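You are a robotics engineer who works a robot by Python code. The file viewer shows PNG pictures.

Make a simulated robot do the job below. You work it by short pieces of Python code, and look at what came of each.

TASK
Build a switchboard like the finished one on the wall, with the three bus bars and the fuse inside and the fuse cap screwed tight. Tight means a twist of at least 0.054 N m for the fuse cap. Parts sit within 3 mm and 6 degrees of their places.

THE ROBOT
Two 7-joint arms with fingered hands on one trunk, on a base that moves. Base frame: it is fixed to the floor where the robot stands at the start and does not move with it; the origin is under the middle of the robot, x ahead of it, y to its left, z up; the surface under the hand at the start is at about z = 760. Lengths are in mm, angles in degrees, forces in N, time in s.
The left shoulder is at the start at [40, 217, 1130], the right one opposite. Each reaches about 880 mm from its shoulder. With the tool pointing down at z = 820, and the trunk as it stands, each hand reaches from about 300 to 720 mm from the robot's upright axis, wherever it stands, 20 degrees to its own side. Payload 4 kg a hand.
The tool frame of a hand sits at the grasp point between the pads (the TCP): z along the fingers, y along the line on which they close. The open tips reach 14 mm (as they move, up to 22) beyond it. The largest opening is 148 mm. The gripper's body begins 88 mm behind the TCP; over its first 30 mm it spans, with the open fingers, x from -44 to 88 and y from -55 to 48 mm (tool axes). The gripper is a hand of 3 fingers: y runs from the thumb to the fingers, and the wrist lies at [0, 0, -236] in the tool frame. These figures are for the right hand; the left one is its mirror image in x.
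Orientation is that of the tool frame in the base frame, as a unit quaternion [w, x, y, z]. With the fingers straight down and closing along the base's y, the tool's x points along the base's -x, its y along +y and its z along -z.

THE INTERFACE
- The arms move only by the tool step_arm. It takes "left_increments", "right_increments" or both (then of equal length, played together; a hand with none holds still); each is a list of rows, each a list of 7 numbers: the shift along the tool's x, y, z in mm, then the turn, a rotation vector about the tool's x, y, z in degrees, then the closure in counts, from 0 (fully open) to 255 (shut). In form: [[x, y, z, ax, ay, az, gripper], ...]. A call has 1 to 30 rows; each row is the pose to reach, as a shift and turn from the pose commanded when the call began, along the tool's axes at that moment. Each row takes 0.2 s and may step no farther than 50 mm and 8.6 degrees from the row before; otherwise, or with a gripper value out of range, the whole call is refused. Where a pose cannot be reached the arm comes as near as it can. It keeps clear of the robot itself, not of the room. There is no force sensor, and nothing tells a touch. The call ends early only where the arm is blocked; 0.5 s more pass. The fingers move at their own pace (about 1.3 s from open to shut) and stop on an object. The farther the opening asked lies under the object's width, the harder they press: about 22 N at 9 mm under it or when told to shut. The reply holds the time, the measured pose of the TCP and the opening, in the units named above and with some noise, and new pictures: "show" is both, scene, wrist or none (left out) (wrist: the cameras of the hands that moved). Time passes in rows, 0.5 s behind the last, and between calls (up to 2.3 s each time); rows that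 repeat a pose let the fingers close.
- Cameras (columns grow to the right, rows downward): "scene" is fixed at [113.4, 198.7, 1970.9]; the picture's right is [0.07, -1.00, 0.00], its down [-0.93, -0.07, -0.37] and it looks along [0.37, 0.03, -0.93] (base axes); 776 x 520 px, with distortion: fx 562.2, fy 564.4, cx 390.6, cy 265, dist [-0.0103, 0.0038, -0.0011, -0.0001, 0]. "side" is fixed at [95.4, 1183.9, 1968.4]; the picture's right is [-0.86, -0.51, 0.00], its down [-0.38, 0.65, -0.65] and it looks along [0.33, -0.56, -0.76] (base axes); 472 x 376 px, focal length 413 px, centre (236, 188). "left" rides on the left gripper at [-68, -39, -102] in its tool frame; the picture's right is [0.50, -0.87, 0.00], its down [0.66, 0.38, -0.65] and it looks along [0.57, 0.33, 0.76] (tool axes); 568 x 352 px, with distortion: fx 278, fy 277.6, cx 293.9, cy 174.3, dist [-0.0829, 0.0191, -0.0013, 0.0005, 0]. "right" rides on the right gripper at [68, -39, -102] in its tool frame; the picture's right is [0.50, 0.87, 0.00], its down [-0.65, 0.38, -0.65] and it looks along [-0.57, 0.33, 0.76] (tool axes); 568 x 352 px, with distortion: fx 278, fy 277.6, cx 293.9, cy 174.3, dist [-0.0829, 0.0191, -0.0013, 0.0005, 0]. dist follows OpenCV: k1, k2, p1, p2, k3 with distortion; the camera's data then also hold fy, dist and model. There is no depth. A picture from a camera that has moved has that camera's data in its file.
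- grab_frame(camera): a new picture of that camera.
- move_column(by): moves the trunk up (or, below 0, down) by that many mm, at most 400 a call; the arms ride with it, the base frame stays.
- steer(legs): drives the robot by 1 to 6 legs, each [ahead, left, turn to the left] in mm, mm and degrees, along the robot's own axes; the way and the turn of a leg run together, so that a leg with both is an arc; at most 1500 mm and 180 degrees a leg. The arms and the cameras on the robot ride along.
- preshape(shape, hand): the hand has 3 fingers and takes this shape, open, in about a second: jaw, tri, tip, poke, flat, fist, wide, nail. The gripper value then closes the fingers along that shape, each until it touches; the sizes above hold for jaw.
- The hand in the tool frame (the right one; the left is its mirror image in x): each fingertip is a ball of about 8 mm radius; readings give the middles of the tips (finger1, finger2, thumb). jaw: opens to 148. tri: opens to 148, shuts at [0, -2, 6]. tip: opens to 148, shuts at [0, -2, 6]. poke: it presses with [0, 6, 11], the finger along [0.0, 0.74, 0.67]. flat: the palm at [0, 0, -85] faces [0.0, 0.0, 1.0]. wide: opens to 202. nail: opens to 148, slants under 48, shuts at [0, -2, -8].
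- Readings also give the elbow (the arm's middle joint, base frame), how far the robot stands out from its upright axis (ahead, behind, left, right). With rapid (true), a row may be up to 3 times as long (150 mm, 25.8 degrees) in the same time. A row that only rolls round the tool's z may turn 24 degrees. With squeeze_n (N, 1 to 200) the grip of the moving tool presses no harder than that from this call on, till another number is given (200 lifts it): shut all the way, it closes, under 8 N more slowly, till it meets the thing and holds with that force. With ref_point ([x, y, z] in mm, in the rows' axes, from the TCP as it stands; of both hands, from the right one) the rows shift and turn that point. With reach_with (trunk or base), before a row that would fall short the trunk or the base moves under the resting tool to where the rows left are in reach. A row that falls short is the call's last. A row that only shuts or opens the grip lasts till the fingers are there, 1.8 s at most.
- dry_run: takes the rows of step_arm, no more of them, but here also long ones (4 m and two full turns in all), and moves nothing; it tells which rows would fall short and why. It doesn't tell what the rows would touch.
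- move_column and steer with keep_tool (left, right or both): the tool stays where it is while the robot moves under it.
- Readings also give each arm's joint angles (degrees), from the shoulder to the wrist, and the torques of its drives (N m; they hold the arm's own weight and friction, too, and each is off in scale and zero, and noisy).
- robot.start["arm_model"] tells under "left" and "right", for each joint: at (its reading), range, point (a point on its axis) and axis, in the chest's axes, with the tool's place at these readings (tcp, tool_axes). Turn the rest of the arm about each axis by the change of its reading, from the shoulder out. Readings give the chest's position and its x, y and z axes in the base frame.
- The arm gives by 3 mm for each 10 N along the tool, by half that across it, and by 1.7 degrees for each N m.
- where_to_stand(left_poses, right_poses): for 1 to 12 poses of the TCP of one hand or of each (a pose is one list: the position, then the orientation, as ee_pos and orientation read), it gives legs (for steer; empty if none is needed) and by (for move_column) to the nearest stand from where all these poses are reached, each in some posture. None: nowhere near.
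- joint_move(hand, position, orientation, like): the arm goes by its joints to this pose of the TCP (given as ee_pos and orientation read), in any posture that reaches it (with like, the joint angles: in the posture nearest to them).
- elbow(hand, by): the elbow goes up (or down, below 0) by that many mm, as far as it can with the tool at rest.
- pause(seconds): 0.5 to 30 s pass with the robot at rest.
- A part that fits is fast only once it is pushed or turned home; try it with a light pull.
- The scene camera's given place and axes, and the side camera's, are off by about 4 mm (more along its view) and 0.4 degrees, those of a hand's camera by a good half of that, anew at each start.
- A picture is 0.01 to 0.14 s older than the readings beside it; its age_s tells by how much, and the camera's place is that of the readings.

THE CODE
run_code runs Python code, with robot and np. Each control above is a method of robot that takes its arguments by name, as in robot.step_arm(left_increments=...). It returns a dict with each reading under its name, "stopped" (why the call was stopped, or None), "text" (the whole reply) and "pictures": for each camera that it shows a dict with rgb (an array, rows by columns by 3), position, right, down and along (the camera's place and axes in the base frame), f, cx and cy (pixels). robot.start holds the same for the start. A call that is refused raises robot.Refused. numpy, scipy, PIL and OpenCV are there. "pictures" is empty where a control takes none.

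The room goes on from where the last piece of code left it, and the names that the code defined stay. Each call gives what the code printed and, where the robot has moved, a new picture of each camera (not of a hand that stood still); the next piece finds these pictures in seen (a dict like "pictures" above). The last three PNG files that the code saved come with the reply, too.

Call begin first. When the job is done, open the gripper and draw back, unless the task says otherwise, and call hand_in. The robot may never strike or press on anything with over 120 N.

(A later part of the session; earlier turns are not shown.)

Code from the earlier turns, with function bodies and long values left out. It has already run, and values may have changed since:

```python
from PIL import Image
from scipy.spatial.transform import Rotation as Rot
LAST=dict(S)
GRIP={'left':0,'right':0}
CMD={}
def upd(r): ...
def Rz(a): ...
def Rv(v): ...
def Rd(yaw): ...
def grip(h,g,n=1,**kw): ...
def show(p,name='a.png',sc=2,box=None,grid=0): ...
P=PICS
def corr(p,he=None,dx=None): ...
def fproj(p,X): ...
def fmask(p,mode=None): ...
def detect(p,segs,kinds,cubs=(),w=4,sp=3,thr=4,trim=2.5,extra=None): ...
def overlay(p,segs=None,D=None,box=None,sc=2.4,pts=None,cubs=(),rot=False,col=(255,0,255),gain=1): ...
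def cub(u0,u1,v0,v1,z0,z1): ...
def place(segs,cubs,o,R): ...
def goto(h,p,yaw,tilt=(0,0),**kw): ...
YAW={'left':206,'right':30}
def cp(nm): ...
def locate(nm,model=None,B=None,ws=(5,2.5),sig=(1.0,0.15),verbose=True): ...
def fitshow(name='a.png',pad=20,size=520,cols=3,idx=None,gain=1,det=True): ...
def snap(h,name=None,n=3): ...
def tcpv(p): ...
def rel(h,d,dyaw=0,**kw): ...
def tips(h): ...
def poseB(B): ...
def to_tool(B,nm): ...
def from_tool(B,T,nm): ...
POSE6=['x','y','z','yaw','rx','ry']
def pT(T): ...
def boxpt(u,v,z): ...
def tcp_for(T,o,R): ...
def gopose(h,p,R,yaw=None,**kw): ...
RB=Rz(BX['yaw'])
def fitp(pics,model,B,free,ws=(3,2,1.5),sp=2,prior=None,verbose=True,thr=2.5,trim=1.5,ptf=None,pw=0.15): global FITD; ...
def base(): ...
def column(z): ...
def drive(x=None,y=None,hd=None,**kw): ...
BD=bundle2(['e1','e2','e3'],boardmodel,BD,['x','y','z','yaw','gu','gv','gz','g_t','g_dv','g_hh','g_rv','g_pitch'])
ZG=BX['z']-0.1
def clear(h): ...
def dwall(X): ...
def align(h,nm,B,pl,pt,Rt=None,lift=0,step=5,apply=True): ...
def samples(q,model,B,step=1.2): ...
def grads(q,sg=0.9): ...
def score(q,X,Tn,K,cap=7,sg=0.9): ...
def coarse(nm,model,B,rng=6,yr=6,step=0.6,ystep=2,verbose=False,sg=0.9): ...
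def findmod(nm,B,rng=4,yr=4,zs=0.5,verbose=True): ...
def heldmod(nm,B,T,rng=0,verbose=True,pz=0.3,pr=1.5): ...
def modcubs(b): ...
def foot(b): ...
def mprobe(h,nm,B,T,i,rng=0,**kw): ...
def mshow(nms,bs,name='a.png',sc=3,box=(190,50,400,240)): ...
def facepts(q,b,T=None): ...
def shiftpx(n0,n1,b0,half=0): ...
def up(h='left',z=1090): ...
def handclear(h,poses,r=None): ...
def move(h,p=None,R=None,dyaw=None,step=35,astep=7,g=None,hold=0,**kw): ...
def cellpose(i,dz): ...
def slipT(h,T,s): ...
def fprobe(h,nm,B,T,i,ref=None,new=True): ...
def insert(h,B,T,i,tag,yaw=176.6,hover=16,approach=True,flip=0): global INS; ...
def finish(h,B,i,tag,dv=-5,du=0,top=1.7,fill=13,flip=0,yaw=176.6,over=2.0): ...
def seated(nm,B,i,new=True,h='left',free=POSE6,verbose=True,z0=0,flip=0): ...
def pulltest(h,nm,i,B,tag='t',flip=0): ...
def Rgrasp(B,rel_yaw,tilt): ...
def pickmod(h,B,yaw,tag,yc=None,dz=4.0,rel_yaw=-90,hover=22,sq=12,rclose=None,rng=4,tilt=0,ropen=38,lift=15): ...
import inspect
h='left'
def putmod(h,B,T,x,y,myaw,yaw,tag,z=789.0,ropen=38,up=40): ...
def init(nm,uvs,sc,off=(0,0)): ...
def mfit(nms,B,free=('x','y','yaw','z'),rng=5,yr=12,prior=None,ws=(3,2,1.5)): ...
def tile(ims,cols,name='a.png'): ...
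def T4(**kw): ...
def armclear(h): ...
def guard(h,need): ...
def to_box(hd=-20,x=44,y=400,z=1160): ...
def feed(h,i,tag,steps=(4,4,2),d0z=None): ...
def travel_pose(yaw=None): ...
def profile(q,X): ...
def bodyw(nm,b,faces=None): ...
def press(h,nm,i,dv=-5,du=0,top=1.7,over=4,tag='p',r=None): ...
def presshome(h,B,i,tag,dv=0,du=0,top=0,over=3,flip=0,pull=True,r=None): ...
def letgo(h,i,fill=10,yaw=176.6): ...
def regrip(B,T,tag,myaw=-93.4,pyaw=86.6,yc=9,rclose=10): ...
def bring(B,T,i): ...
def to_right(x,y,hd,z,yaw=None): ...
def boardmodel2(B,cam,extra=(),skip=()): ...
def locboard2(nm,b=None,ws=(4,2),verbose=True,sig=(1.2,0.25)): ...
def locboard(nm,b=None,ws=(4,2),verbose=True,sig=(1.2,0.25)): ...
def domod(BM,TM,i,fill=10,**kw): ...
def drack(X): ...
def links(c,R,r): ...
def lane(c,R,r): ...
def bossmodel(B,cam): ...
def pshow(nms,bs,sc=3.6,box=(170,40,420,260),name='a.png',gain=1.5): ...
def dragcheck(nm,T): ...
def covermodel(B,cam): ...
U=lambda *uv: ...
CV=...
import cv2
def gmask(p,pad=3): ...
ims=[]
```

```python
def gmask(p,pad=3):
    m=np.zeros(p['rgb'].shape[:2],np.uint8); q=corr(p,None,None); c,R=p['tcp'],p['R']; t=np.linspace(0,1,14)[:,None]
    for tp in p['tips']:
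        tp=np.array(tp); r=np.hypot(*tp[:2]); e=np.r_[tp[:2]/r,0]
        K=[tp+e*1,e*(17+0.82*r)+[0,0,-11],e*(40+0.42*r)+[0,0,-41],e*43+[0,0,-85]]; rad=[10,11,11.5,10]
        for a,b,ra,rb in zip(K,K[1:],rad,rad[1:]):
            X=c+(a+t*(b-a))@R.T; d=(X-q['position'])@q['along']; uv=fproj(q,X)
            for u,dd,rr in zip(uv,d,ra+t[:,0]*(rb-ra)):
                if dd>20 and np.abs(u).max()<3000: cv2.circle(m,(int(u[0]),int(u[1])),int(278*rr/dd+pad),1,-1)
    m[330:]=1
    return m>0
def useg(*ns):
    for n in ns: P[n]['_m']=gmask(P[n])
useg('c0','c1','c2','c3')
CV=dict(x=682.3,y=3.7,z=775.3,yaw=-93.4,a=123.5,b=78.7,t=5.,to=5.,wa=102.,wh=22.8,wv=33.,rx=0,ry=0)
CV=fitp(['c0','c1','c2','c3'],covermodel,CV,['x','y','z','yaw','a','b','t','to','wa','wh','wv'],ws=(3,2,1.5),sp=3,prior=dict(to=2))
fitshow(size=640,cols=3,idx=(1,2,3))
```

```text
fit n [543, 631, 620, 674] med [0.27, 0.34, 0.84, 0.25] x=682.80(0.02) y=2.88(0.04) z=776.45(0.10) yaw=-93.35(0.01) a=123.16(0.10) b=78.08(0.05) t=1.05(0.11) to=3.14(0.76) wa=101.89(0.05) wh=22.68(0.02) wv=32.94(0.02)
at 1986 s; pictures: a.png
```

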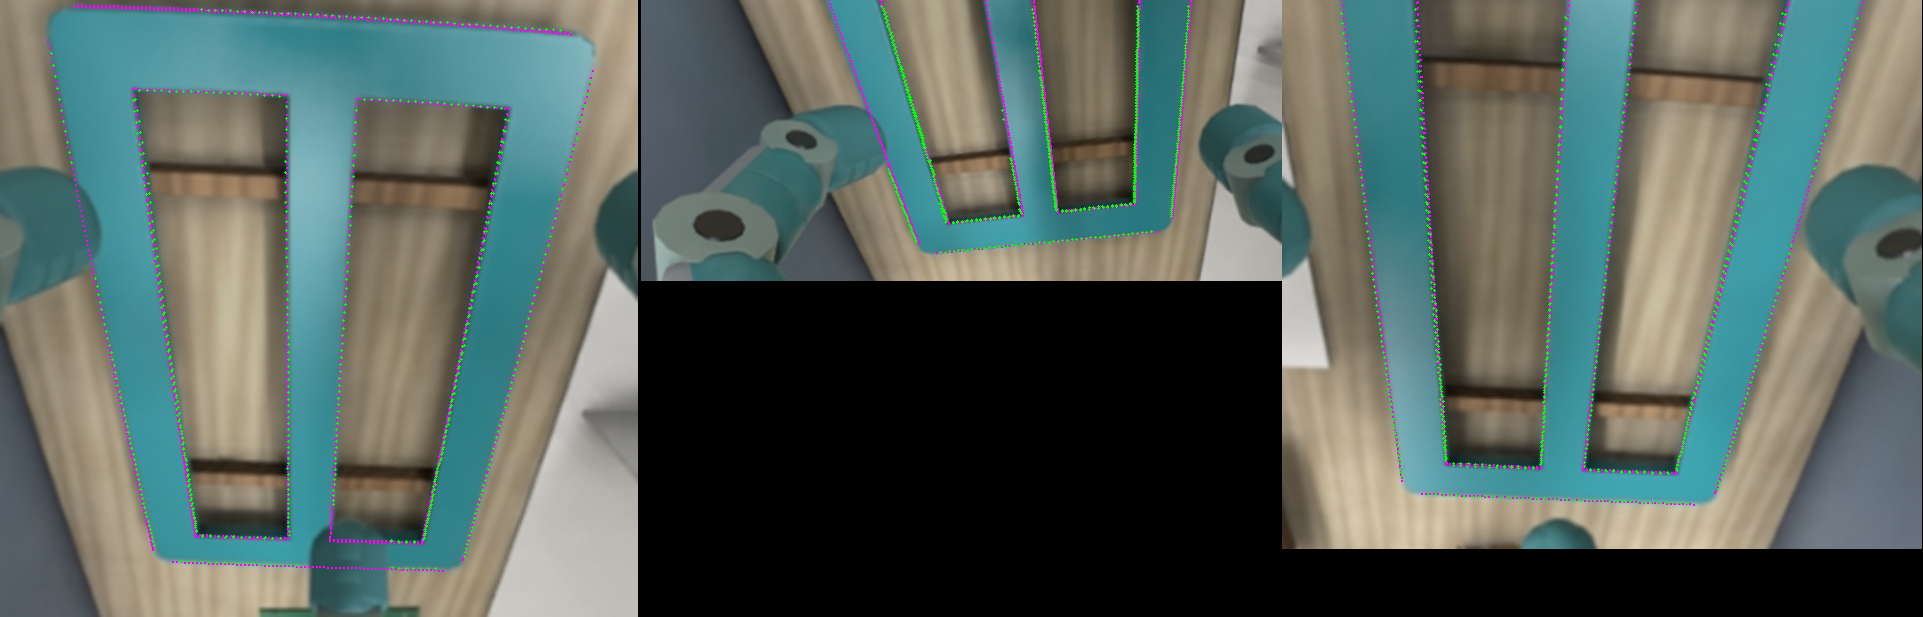

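```python
CV.update(t=5.,to=5.)
goto(h,[683,35,890],176.6); clear(h)
upd(robot.preshape(shape='wide',hand='left')); GRIP[h]=0; print(LAST['left_fingertips'],LAST['left_grip_width'])
WT=[]
for g in (0,15,30,45,60):
    grip(h,g,3,squeeze_n=12); t=np.array(LAST['left_fingertips']); WT.append((g,np.hypot(t[:,0],t[:,1]).mean(),t[:,2].mean())); print(g,t.tolist(),LAST['left_grip_width'])
grip(h,30,3); snap(h,'c4'); grip(h,0,3); print(np.round(WT,1))
show(P['c4'],'a.png',2.2)
```

```text
clearance: card 71 (cam), wall 76 (palm), sample 256 (elbow) q [63.1, 75.3, -87.1, 85.7, -117.5, 78.5, 121.2]
[[-93.7, 55.2, -10.9], [93.6, 54.3, -11.3], [0.0, -105.2, -9.7]] 172.4
0 [[-95.4, 54.8, -11.5], [96.0, 55.2, -12.5], [-0.3, -109.1, -13.5]] 202.1
15 [[-85.7, 48.6, -4.7], [86.4, 49.3, -4.0], [0.0, -99.2, -5.8]] 181.0
30 [[-83.1, 48.2, -2.8], [83.2, 48.0, -3.2], [0.0, -96.7, -3.0]] 177.9
45 [[-79.3, 45.6, 0.7], [78.9, 45.3, 0.9], [0.2, -91.0, 1.4]] 163.3
60 [[-74.2, 43.7, 3.9], [74.8, 43.4, 4.2], [0.0, -86.0, 4.1]] 152.2
[[  0.  110.  -12.5]
 [ 15.   99.1  -4.8]
 [ 30.   96.3  -3. ]
 [ 45.   91.2   1. ]
 [ 60.   86.2   4.1]]
at 1998 s; pictures: scene, left, side, a.png
```

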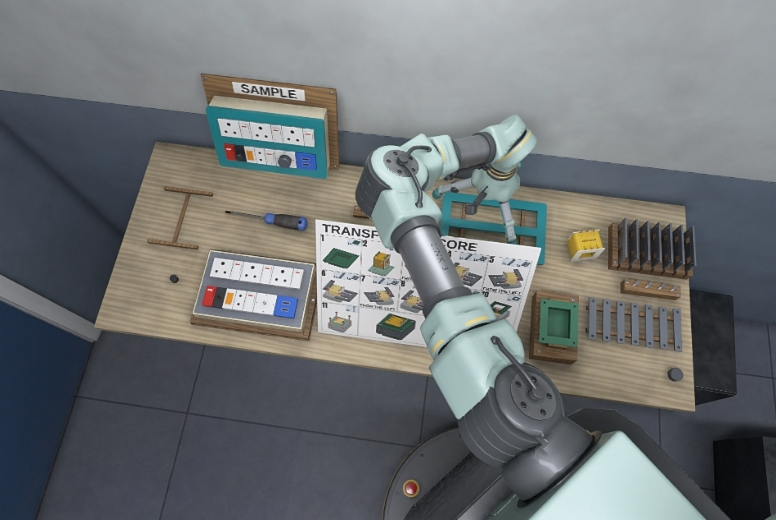

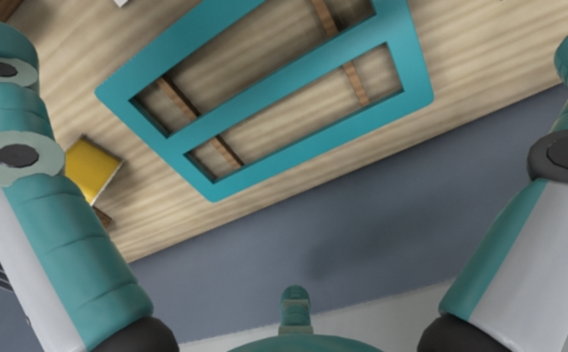

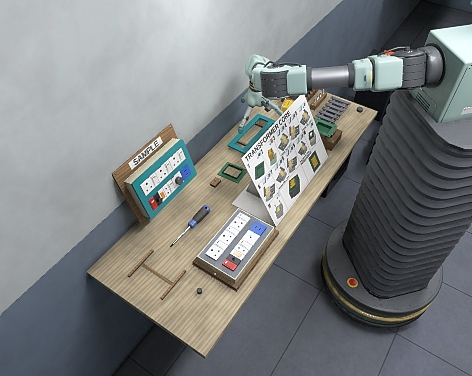

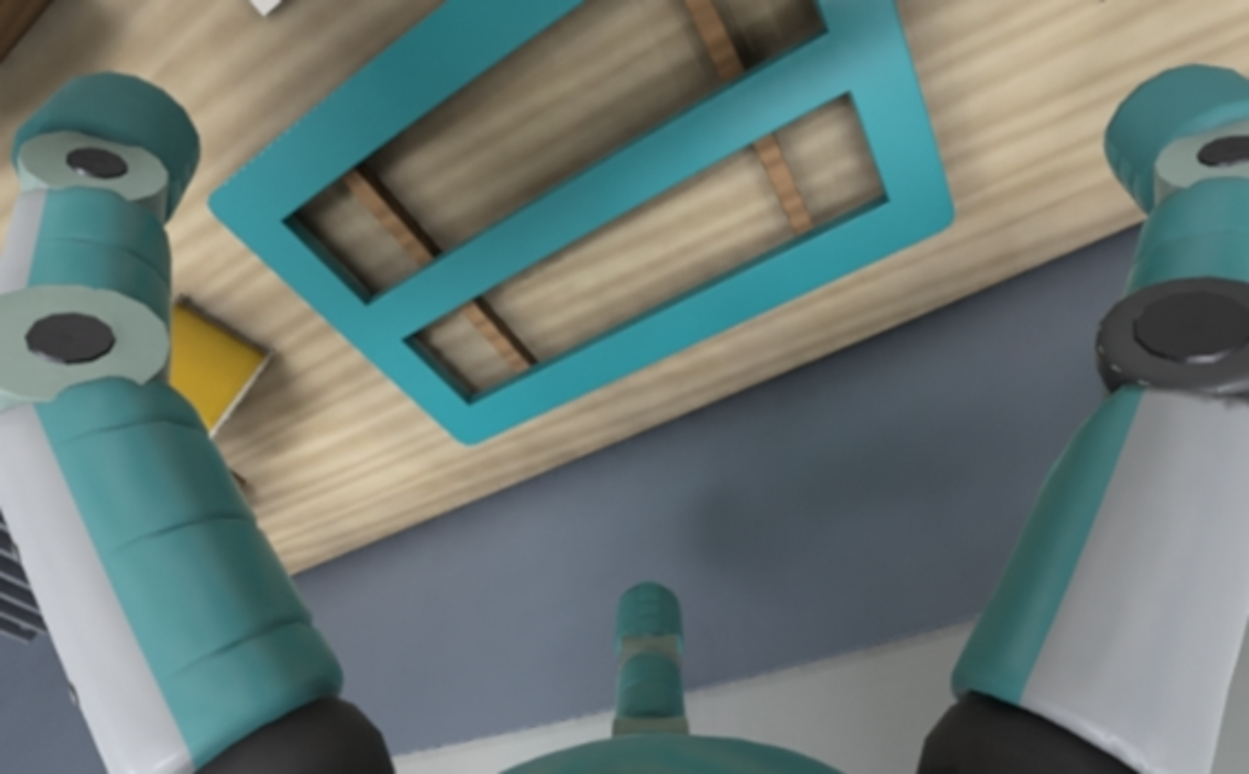

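```python
CV['t']=5; CV['to']=5
def cvfit(nm,B,free=('x','y','z','yaw'),ws=(3,2,1.5),prior=None,verbose=True):
    useg(nm); return fitp([nm],covermodel,B,list(free),ws=ws,sp=3,prior=prior or dict(z=1,rx=1,ry=1),verbose=verbose)
b=cvfit('c4',CV,free=('x','y','z','yaw','t'))
ptC=np.array([0,31.6,-4.5]); plC=(0,0,-2.8); Rc_=Rd(CV['yaw']+270)
o,R=poseB(CV); cC=o+plC-Rc_@ptC; print(cC)
gopose(h,cC+[0,0,70],Rc_,yaw=176.6,step=20); clear(h); guard(h,55)
gopose(h,cC+[0,0,25],Rc_,yaw=176.6,step=15); clear(h); guard(h,35)
snap(h,'c5'); b=cvfit('c5',CV); print(P['c5']['tcp']-CMD[h][0]); fitshow(size=900)
```

```text
fit n [727] med [0.13] x=683.24(0.03) y=3.60(0.04) z=777.41(0.06) yaw=-93.18(0.02) t=4.41(0.12)
[684.65  34.43 769.15]
   clearance: card 83 (fore), wall 75 (palm), sample 249 (elbow) q [57.0, 71.2, -87.1, 79.4, -115.3, 71.0, 121.8]
   clearance: card 57 (fore), wall 75 (palm), sample 248 (elbow) q [53.4, 66.7, -88.8, 72.5, -111.9, 64.2, 121.6]
fit n [848] med [0.26] x=682.27(0.02) y=2.96(0.02) z=777.45(0.03) yaw=-93.27(0.02)
[-0.5  -2.38 -0.38]
at 2001 s; pictures: scene, left, side, a.png
```

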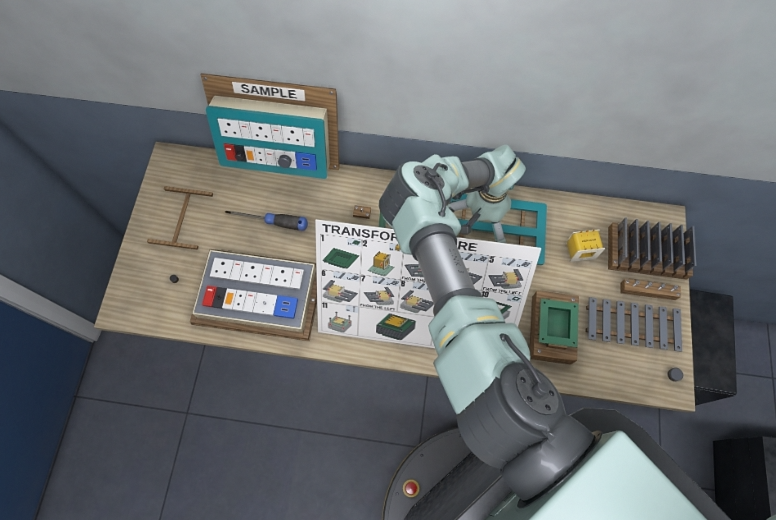

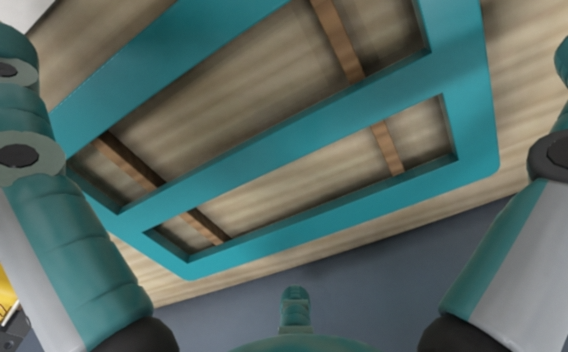

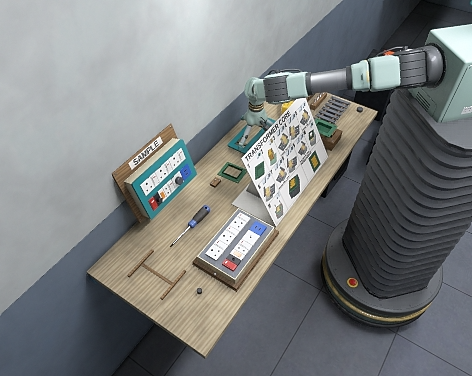

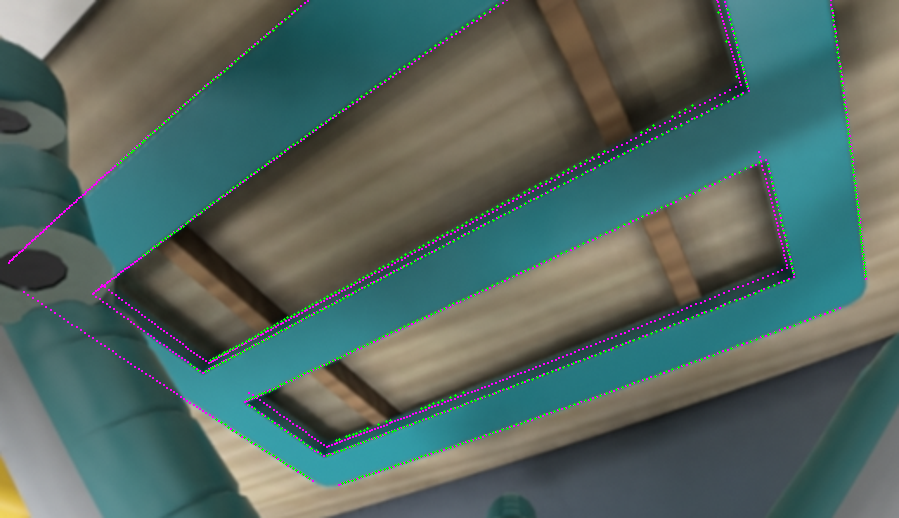

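```python
for t0 in (6.5,8,9.5): b=cvfit('c5',dict(CV,t=t0,z=777.4,x=682.3,y=3),free=('x','y','z','yaw','t','a','b','wa','wh','wv'),ws=(2,1.5),prior=dict(z=1,a=.3,b=.3,wa=.3,wh=.3,wv=.2))
q=cp('c5'); o,R=poseB(b); zs=np.arange(2,-14,-0.05); us=np.arange(-60,60,0.15); ims=[]
for v in (-CV['wv']+CV['wh'],CV['wv']+CV['wh']):
    X=o+(us[None,:,None]*np.array([1,0,0.])+np.array([0,v,0])+zs[:,None,None]*np.array([0,0,1.]))@R.T; I=profile(q,X); ims.append(Image.fromarray(np.clip(I*2,0,255).astype(np.uint8)))
    f=(I[...,2]-I[...,0]).mean(1); print([(round(z,1),int(x)) for z,x in zip(zs[::15],f[::15])])
tile(ims,2)
```

```text
fit n [954] med [0.09] x=682.32(0.11) y=2.98(0.12) z=777.45(0.19) yaw=-93.23(0.01) t=7.05(0.05) a=123.07(0.20) b=78.03(0.13) wa=101.96(0.16) wh=22.88(0.04) wv=32.98(0.05)
fit n [954] med [0.09] x=682.32(0.11) y=2.98(0.12) z=777.45(0.19) yaw=-93.23(0.01) t=7.05(0.05) a=123.07(0.20) b=78.03(0.13) wa=101.96(0.16) wh=22.88(0.04) wv=32.98(0.05)
fit n [956] med [0.09] x=682.32(0.11) y=2.97(0.12) z=777.45(0.19) yaw=-93.23(0.01) t=7.05(0.05) a=123.08(0.20) b=78.03(0.13) wa=101.96(0.16) wh=22.88(0.04) wv=32.98(0.05)
[(np.float64(2.0), 71), (np.float64(1.2), 67), (np.float64(0.5), 60), (np.float64(-0.3), 53), (np.float64(-1.0), 45), (np.float64(-1.8), 39), (np.float64(-2.5), 35), (np.float64(-3.3), 33), (np.float64(-4.0), 30), (np.float64(-4.8), 26), (np.float64(-5.5), 21), (np.float64(-6.3), 14), (np.float64(-7.0), 5), (np.float64(-7.8), -2), (np.float64(-8.5), -8), (np.float64(-9.3), -13), (np.float64(-10.0), -15), (np.float64(-10.8), -17), (np.float64(-11.5), -17), (np.float64(-12.3), -18), (np.float64(-13.0), -18), (np.float64(-13.8), -18)]
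[(np.float64(2.0), 90), (np.float64(1.2), 83), (np.float64(0.5), 73), (np.float64(-0.3), 61), (np.float64(-1.0), 51), (np.float64(-1.8), 46), (np.float64(-2.5), 43), (np.float64(-3.3), 42), (np.float64(-4.0), 41), (np.float64(-4.8), 38), (np.float64(-5.5), 33), (np.float64(-6.3), 24), (np.float64(-7.0), 13), (np.float64(-7.8), 2), (np.float64(-8.5), -5), (np.float64(-9.3), -10), (np.float64(-10.0), -12), (np.float64(-10.8), -14), (np.float64(-11.5), -16), (np.float64(-12.3), -17), (np.float64(-13.0), -19), (np.float64(-13.8), -20)]
at 2001 s; pictures: a.png
```

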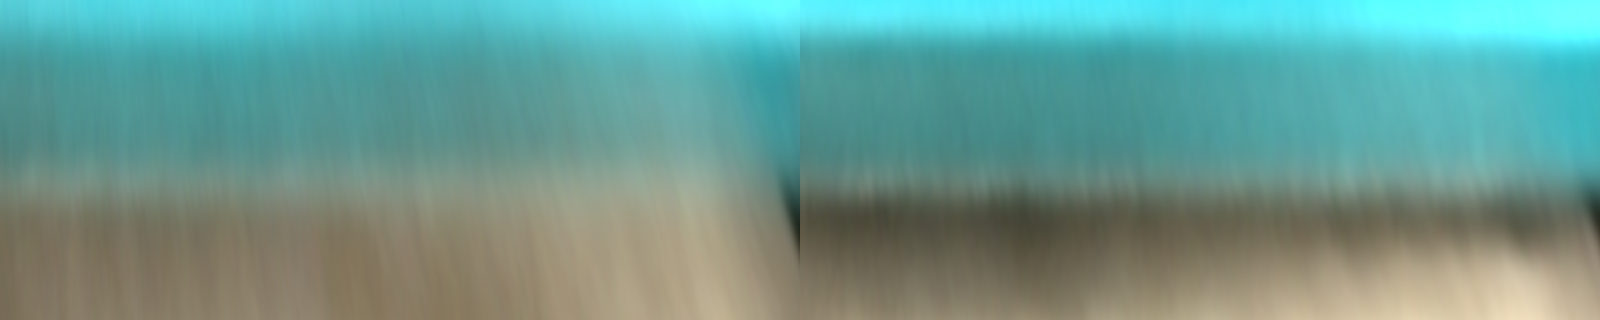

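```python
CV=dict(b); CV['to']=7.0; plC=(0,0,-3.6)
align(h,'c5',b,plC,ptC,Rd(b['yaw']+270),lift=6); rel(h,[0,0,-6],step=3); clear(h)
snap(h,'c6'); b=cvfit('c6',CV); T=to_tool(b,'c6'); e=T[0]+T[1]@np.array(plC)-ptC; print('grasp error',e)
if np.abs(e).max()>1.2: align(h,'c6',b,plC,ptC)
grip(h,45,4,squeeze_n=6); tips(h); grip(h,45,3,squeeze_n=14); tips(h)
snap(h,'c7'); b=cvfit('c7',b,free=POSE6); T=to_tool(b,'c7'); pT(T)
rel(h,[0,0,12],step=3); snap(h,'c8'); b=cvfit('c8',from_tool(b,T,'c8'),free=POSE6,prior=dict(z=3,rx=3,ry=3)); TC=to_tool(b,'c8'); pT(TC); tips(h); fitshow(size=900)
```

```text
clearance: card 41 (fore), wall 76 (palm), sample 248 (elbow) q [50.1, 64.6, -88.0, 68.7, -110.2, 60.3, 121.0]
fit n [943] med [0.1] x=682.72(0.01) y=2.83(0.02) z=777.88(0.02) yaw=-93.17(0.01)
grasp error [-0.03  0.33 -0.01]
  w 182.5 tips [[-84.7, 48.3, -4.2], [84.9, 49.2, -4.7], [-0.1, -98.4, -5.8]] r [97.5  98.13 98.4 ] tcp-cmd [ 0.3  -1.61  0.17]
  w 181.4 tips [[-83.9, 47.5, -4.0], [84.5, 48.0, -4.0], [-1.0, -95.9, -3.5]] r [96.41 97.18 95.91] tcp-cmd [-0.5  -1.11  1.47]
fit n [856] med [0.1] x=682.76(0.02) y=3.01(0.03) z=777.69(0.03) yaw=-93.20(0.02) rx=-0.01(0.03) ry=0.04(0.02)
   in tool: o [-0.11 32.54 -6.83] rot [-0.32  0.44 90.1 ]
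fit n [856] med [0.1] x=683.26(0.02) y=2.31(0.03) z=788.18(0.03) yaw=-93.27(0.02) rx=-0.09(0.03) ry=0.17(0.02)
   in tool: o [ 0.16 32.81 -6.43] rot [-0.31  0.44 90.18]
  w 181.6 tips [[-83.3, 48.0, -3.6], [84.5, 48.0, -4.0], [-1.0, -95.9, -3.5]] r [96.14 97.18 95.91] tcp-cmd [ 0.6  -1.81  0.27]
at 2008 s; pictures: scene, left, side, a.png
```

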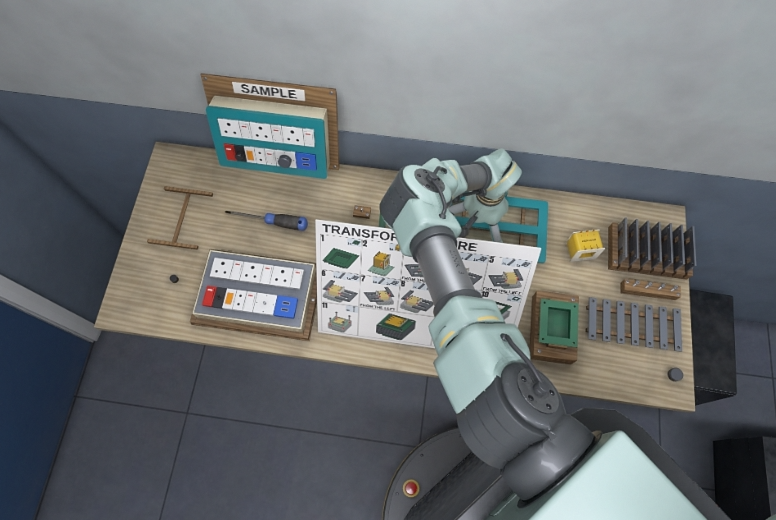

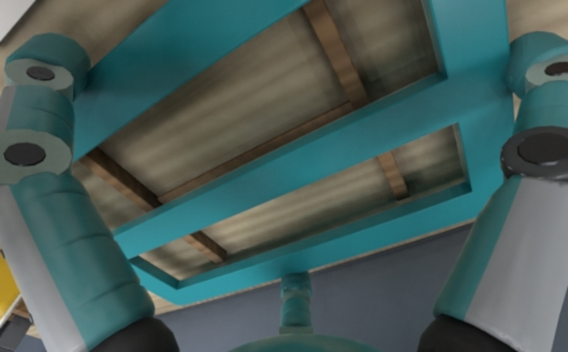

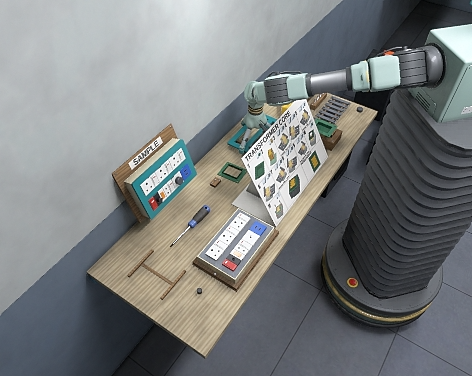

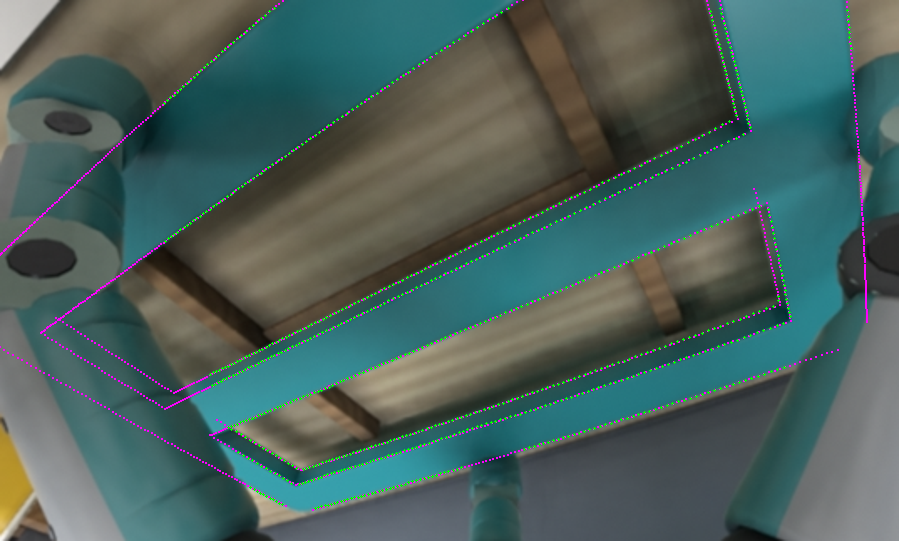

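```python
def heldcv(nm,T,new=True,verbose=True):
    if new: snap(h,nm)
    b=cvfit(nm,from_tool(CV,T,nm),free=POSE6,prior=dict(z=3,rx=3,ry=3),verbose=False,ws=(2.5,1.5)); T=to_tool(b,nm)
    if verbose: print(nm,'med %.2f n %d'%(b['_med'],b['_n']),end=' '); pT(T)
    return b,T
for k in range(2):
    upd(robot.pause(seconds=5)); b,TC=heldcv('c9',TC)
rel(h,[0,0,10],step=10); rel(h,[0,0,-10],step=10); b,TC=heldcv('c9',TC); tips(h)
```

```text
c9 med 0.11 n 857    in tool: o [-0.12 33.42 -6.56] rot [-0.26  0.57 90.09]
c9 med 0.10 n 856    in tool: o [-0.09 33.54 -5.94] rot [-0.33  0.54 90.09]
c9 med 0.11 n 859    in tool: o [-0.05 33.51 -5.98] rot [-0.34  0.81 90.1 ]
  w 181.1 tips [[-83.5, 48.6, -4.3], [84.3, 49.5, -2.9], [-0.4, -94.5, -3.7]] r [96.61 97.76 94.5 ] tcp-cmd [-1.1   0.09 -0.23]
at 2021 s; pictures: scene, side
```

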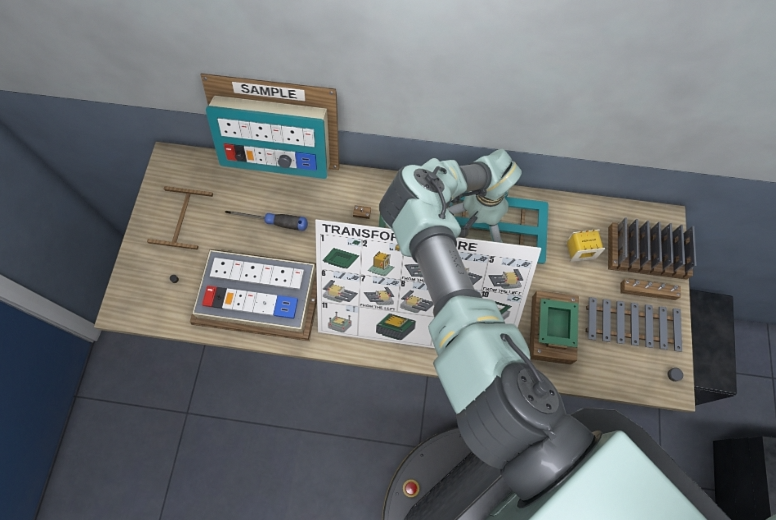

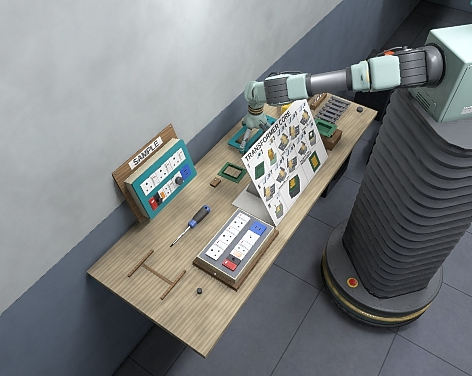

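```python
for k in range(5):
    upd(robot.pause(seconds=6)); b,TC=heldcv('c9',TC); print('      ',LAST['left_fingertips'])
```

```text
c9 med 0.10 n 858    in tool: o [-0.08 33.48 -5.93] rot [-0.31  0.58 90.1 ]
       [[-83.5, 48.6, -4.3], [84.3, 49.5, -2.9], [0.4, -95.2, -3.2]]
c9 med 0.10 n 858    in tool: o [-0.03 33.53 -5.96] rot [-0.32  0.74 90.14]
       [[-83.4, 48.6, -4.1], [84.3, 49.5, -2.9], [0.0, -95.0, -3.7]]
c9 med 0.11 n 860    in tool: o [-0.03 33.55 -5.89] rot [-0.3   0.78 90.11]
       [[-83.4, 48.6, -4.1], [84.3, 49.5, -2.9], [0.0, -95.0, -3.7]]
c9 med 0.11 n 860    in tool: o [-0.03 33.55 -5.89] rot [-0.3   0.79 90.11]
       [[-83.4, 48.6, -4.1], [84.3, 49.5, -2.9], [0.0, -95.0, -3.7]]
c9 med 0.11 n 859    in tool: o [-0.02 33.58 -5.88] rot [-0.3   0.79 90.14]
       [[-83.4, 48.6, -4.1], [84.3, 49.5, -2.9], [0.0, -95.0, -3.7]]
at 2054 s; pictures: scene, side
```

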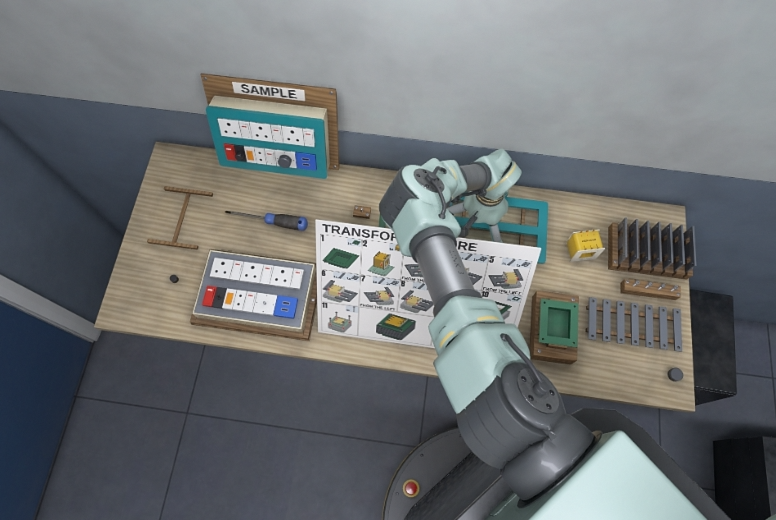

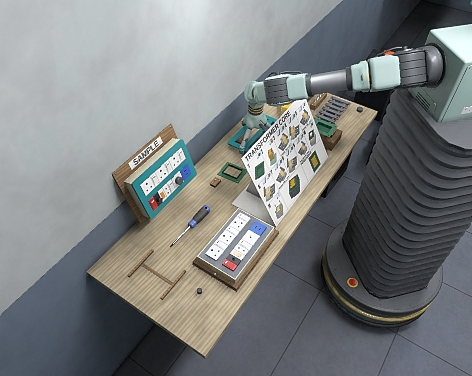

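```python
rel(h,[0,0,120],step=15); b,TC=heldcv('c9',TC); clear(h)
move(h,[670,20,1100],step=20); clear(h); b,TC=heldcv('c9',TC)
bb=base(); move(h,np.array([bb[0],bb[1],0])+Rz(bb[2])@np.array([395,345,1105.]),step=20); clear(h)
drive(0,400,-20); clear(h); print(CMD[h][0],YAW[h]); b,TC=heldcv('c9',TC)
goto(h,[483,600,CMD[h][0][2]],176.6,step=15,astep=4); column(1170); clear(h); b,TC=heldcv('c9',TC); tips(h)
```

```text
c9 med 0.16 n 870    in tool: o [-0.02 33.59 -5.62] rot [-0.15  0.8  90.12]
   clearance: card 68 (cam), wall 76 (palm), sample 258 (elbow) q [63.3, 76.2, -86.0, 86.7, -118.1, 79.6, 120.7]
   clearance: card 156 (palm), wall 90 (palm), sample 288 (elbow) q [85.6, 80.5, -78.2, 97.5, -130.7, 119.7, 108.2]
c9 med 0.16 n 875    in tool: o [ 0.05 33.57 -5.45] rot [-0.17  0.88 90.08]
   clearance: card 118 (palm), wall 197 (elbow), sample 288 (elbow) q [82.5, 68.4, -72.3, 122.0, -130.9, 124.9, 141.6]
base [ -0.8 398.5 -19.8] edge gap 350.43800000000005
   clearance: card 228 (palm), wall 310 (palm), sample 278 (palm) q [82.5, 68.4, -72.3, 121.9, -130.9, 124.9, 141.5]
[ 483.7  588.8 1105.1] 202.14823389772073
c9 med 0.14 n 813    in tool: o [ 0.06 33.8  -5.37] rot [-0.37  0.75 90.15]
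   clearance: card 191 (palm), wall 310 (palm), sample 239 (palm) q [85.5, 70.2, -76.0, 121.6, -128.9, 122.9, 115.5]
c9 med 0.14 n 861    in tool: o [ 0.06 33.97 -5.28] rot [-0.39  0.93 90.16]
  w 180.9 tips [[-83.4, 48.6, -4.1], [84.3, 49.5, -2.9], [-0.6, -95.3, -3.1]] r [96.53 97.76 95.3 ] tcp-cmd [ 0.1  0.1 -0.5]
at 2073 s; pictures: scene, right, left, side
```

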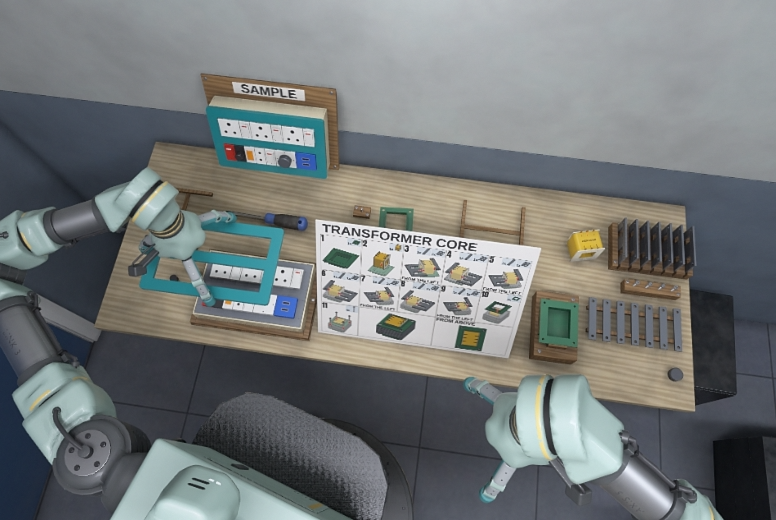

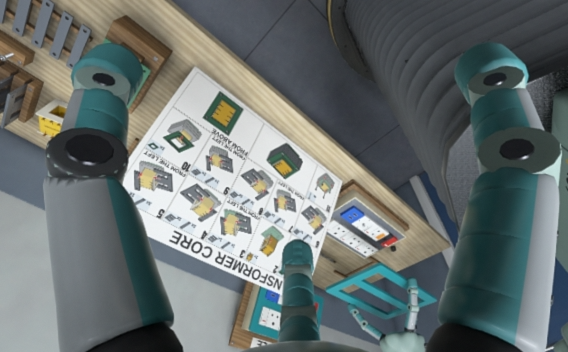

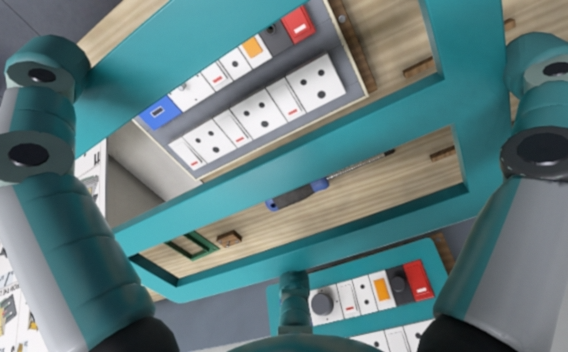

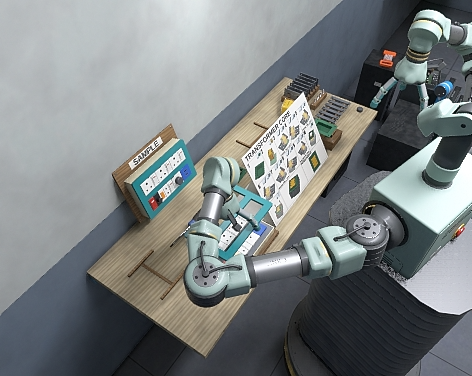

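```python
def covercubs(B):
    o,R=poseB(B); a,b,t,wa,wh,wv=[B[k] for k in ('a','b','t','wa','wh','wv')]; t+=1
    cs=[cub(-a,a,wv+wh,b,-t,0),cub(-a,a,-b,-wv-wh,-t,0),cub(-a,a,-wv+wh,wv-wh,-t,0),cub(-a,-wa,-b,b,-t,0),cub(wa,a,-b,b,-t,0)]
    return place([np.zeros((2,3))],[(c,R_,hh+1.2) for c,R_,hh in cs],o,R)[1]
def cprobe(nm,T,ws=(4,2),new=True):
    b,T=heldcv(nm,T,new=new,verbose=False); ex=covercubs(b); P[nm].pop('dx',None)
    locate(nm,lambda B,cam: boardmodel2(B,cam,ex),BD,ws=ws,verbose=False,sig=(1.5,0.3))
    b=from_tool(b,T,nm); o,R=poseB(b); e=(o-R[:,2]*7.5-boxpt(0,0,ZG))@RB; rv=Rot.from_matrix(RB.T@R).as_rotvec(degrees=True); d=(tcpv(nm)[0]-P[nm]['cmd'][0])@RB
    print(nm,'underside',e,'rot',rv,'vis-cmd',d,'T z %.2f'%T[0][2],'sd',P[nm]['sd'][[0,1,2,5]]); return b,T,e,rv,d
def cshow(nm,b,name='a.png'):
    q=cp(nm); ex=covercubs(b); s,k,c=boardmodel2(BD,q['position'],ex); s=s[[x is not None for x in k]]
    overlay(q,s,None,(60,0,520,330),3.6,cubs=c).save(name)
cpos=lambda dz:(boxpt(0,0,ZG+7.5+dz),RB)
pt,Rt=tcp_for(TC,*cpos(60)); gopose(h,pt,Rt,yaw=176.6,step=15); clear(h)
pt,Rt=tcp_for(TC,*cpos(25)); gopose(h,pt,Rt,yaw=176.6,step=8); clear(h)
b,TC,e,rv,d=cprobe('d0',TC); cshow('d0',b)
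```

```text
clearance: card 140 (palm), wall 310 (palm), sample 208 (palm) q [69.1, 64.5, -77.0, 120.9, -134.9, 107.0, 127.5]
   clearance: card 138 (palm), wall 311 (palm), sample 199 (palm) q [64.3, 63.9, -77.6, 119.3, -137.0, 102.2, 129.1]
d0 underside [-1.91 -0.56 23.34] rot [-0.41 -0.06  0.11] vis-cmd [-1.93 -0.7  -1.49] T z -5.09 sd [0.06 0.09 0.15 0.04]
at 2078 s; pictures: scene, left, side, a.png
```

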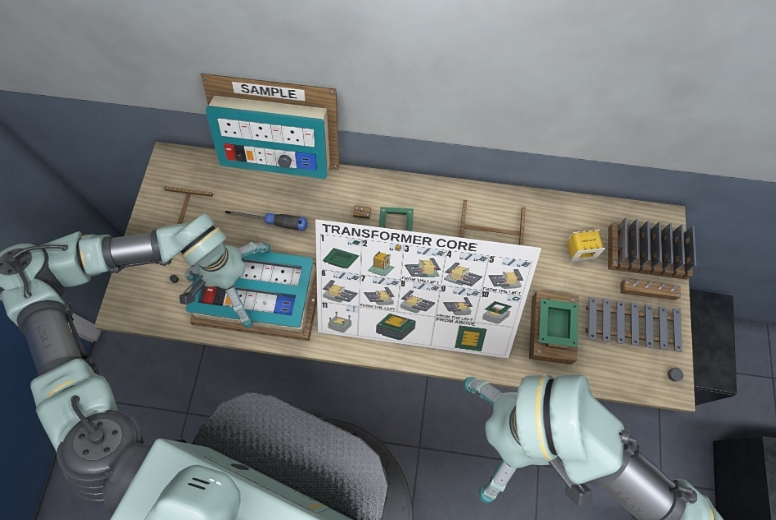

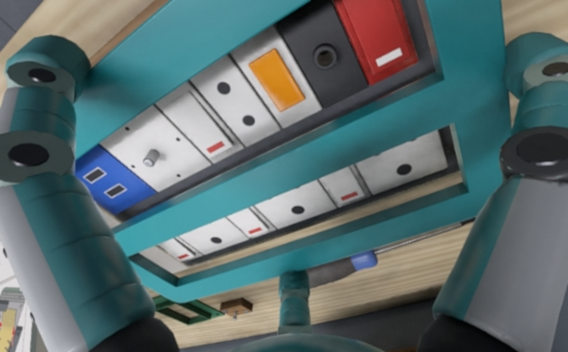

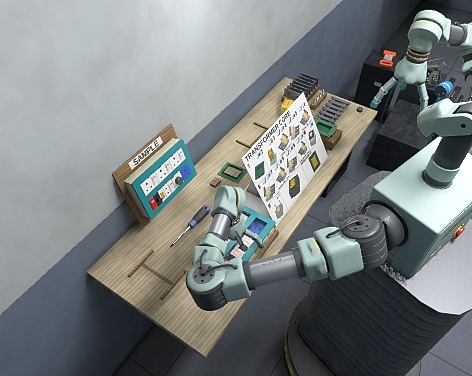

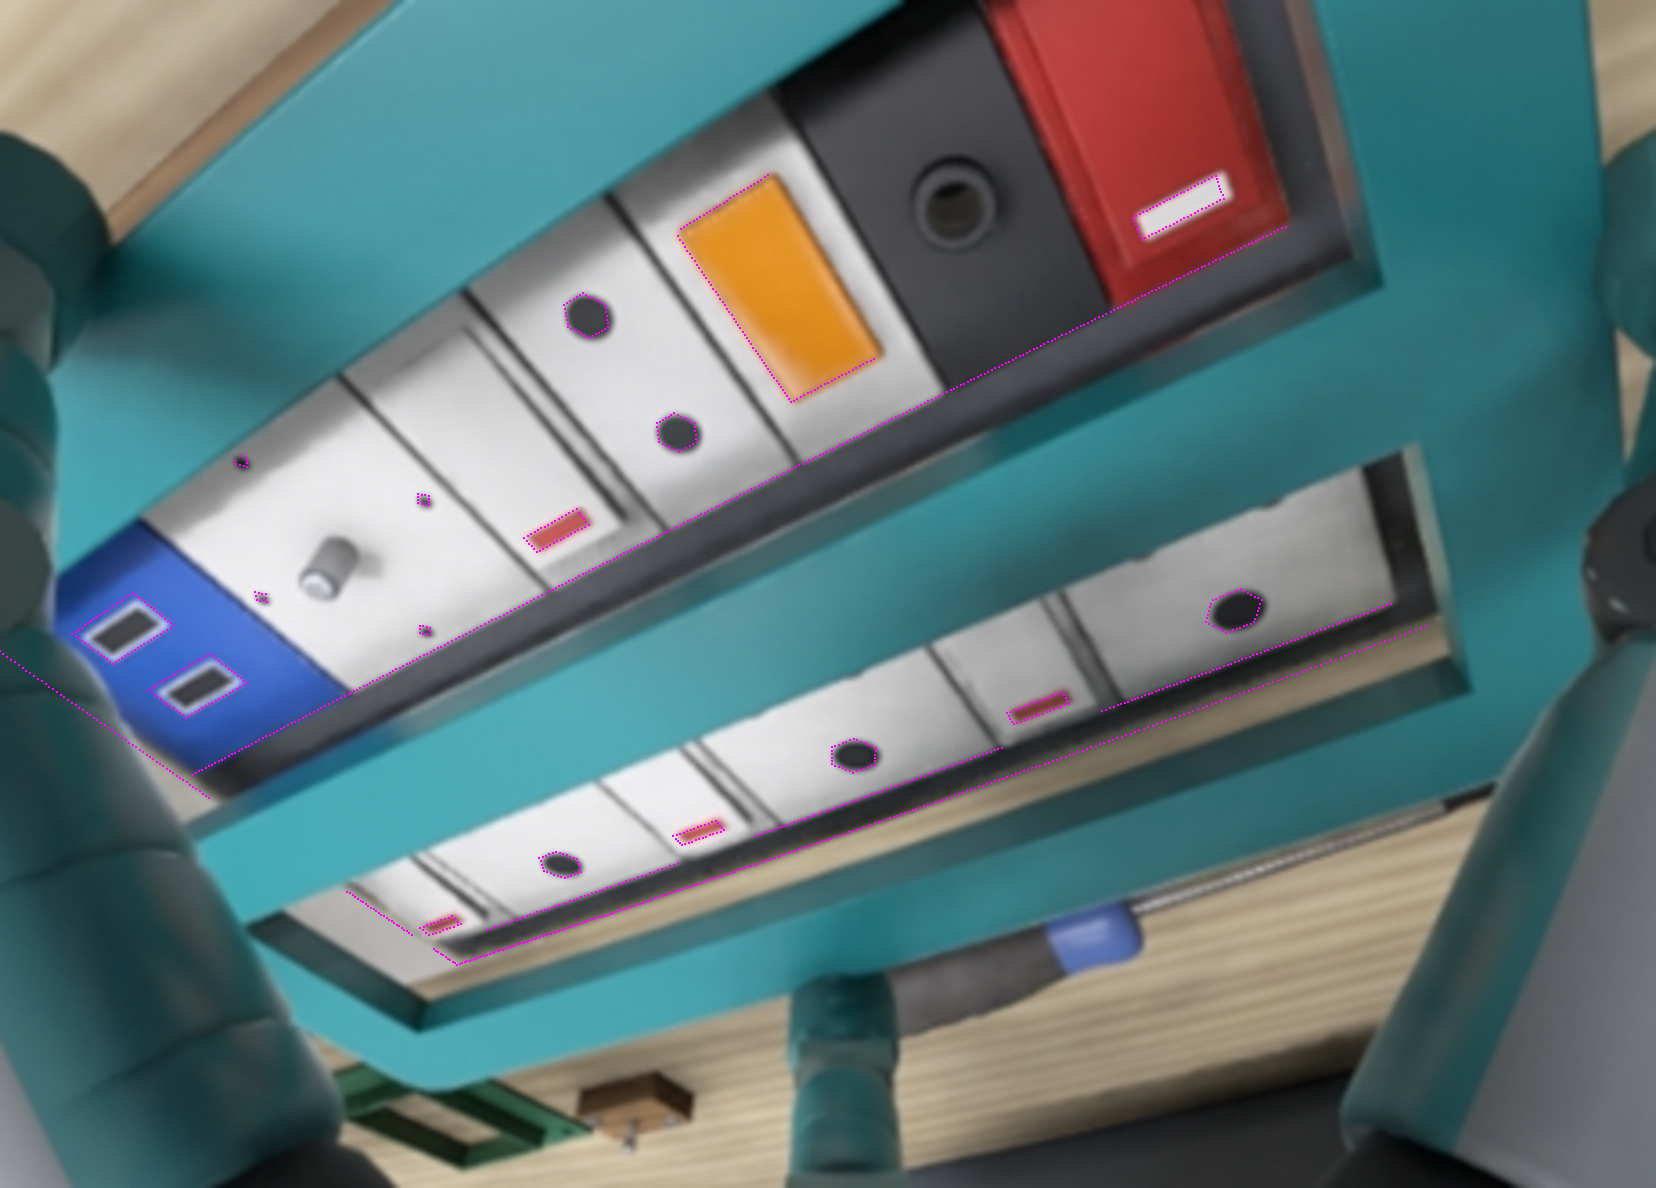

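```python
def cservo(nm,b,dz,g=1.0,rg=0.8,tg=0.8):
    oc,Rc=poseB(b); uc=oc-Rc[:,2]*7.5; rv=Rot.from_matrix(Rc.T@RB).as_rotvec(degrees=True)*[tg,tg,rg]; dR=Rc@Rv(rv)@Rc.T
    c,_=tcpv(nm); e=(uc-boxpt(0,0,ZG+dz))@RB; tgt=uc-RB@(e*[g,g,1]); cn=tgt+dR@(c-uc); pc,Rcm=P[nm]['cmd']
    gopose(h,pc+cn-c,dR@Rcm,step=2,astep=0.5)
cservo('d0',b,14); b,TC,e,rv,d=cprobe('d1',TC)
for k in range(4):
    cservo('d1',b,11.3,g=0.8); b,TC,e,rv,d=cprobe('d1',TC)
    if abs(e[0])<0.5 and abs(e[1])+abs(rv[2])*1.77<0.5: break
d0=d.copy(); T0=TC[0][2]; cshow('d1',b)
for k,dz in enumerate((8.5,6.5,4,1.5)):
    cservo('d1',b,dz,g=0.6,rg=0.5,tg=0.3); b,TC,e,rv,d=cprobe('d1',TC)
    if e[2]-dz>1.3 or abs(rv[1])>0.7 or abs(rv[0])>1.0: print('resistance'); break
cshow('d1',b,'b.png')
```

```text
d1 underside [ 0.7   0.7  13.65] rot [ 0.29 -0.05  0.05] vis-cmd [-1.25 -0.02 -1.86] T z -5.07 sd [0.06 0.07 0.12 0.04]
d1 underside [ 0.22  0.62 10.54] rot [ 0.4 -0.   0.1] vis-cmd [-1.17  0.4  -2.62] T z -5.08 sd [0.07 0.06 0.12 0.04]
d1 underside [ 0.48  0.47 11.22] rot [-0.17  0.16 -0.01] vis-cmd [-0.7   0.77 -2.85] T z -5.16 sd [0.06 0.06 0.11 0.04]
d1 underside [-0.07 -0.2   8.34] rot [ 0.13 -0.   -0.07] vis-cmd [-0.95  0.18 -3.02] T z -5.11 sd [0.08 0.07 0.13 0.06]
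d1 underside [0.09 0.53 6.64] rot [-0.02 -0.26 -0.1 ] vis-cmd [-0.87  0.99 -2.8 ] T z -5.04 sd [0.08 0.06 0.12 0.06]
d1 underside [-0.61  0.49  4.5 ] rot [-0.   -0.31 -0.07] vis-cmd [-1.43  1.25 -2.27] T z -4.95 sd [0.08 0.06 0.12 0.06]
d1 underside [-0.25  0.6   1.66] rot [-0.27 -0.03  0.17] vis-cmd [-1.55  1.57 -2.21] T z -5.15 sd [0.08 0.07 0.11 0.05]
at 2090 s; pictures: scene, left, side, a.png, b.png
```

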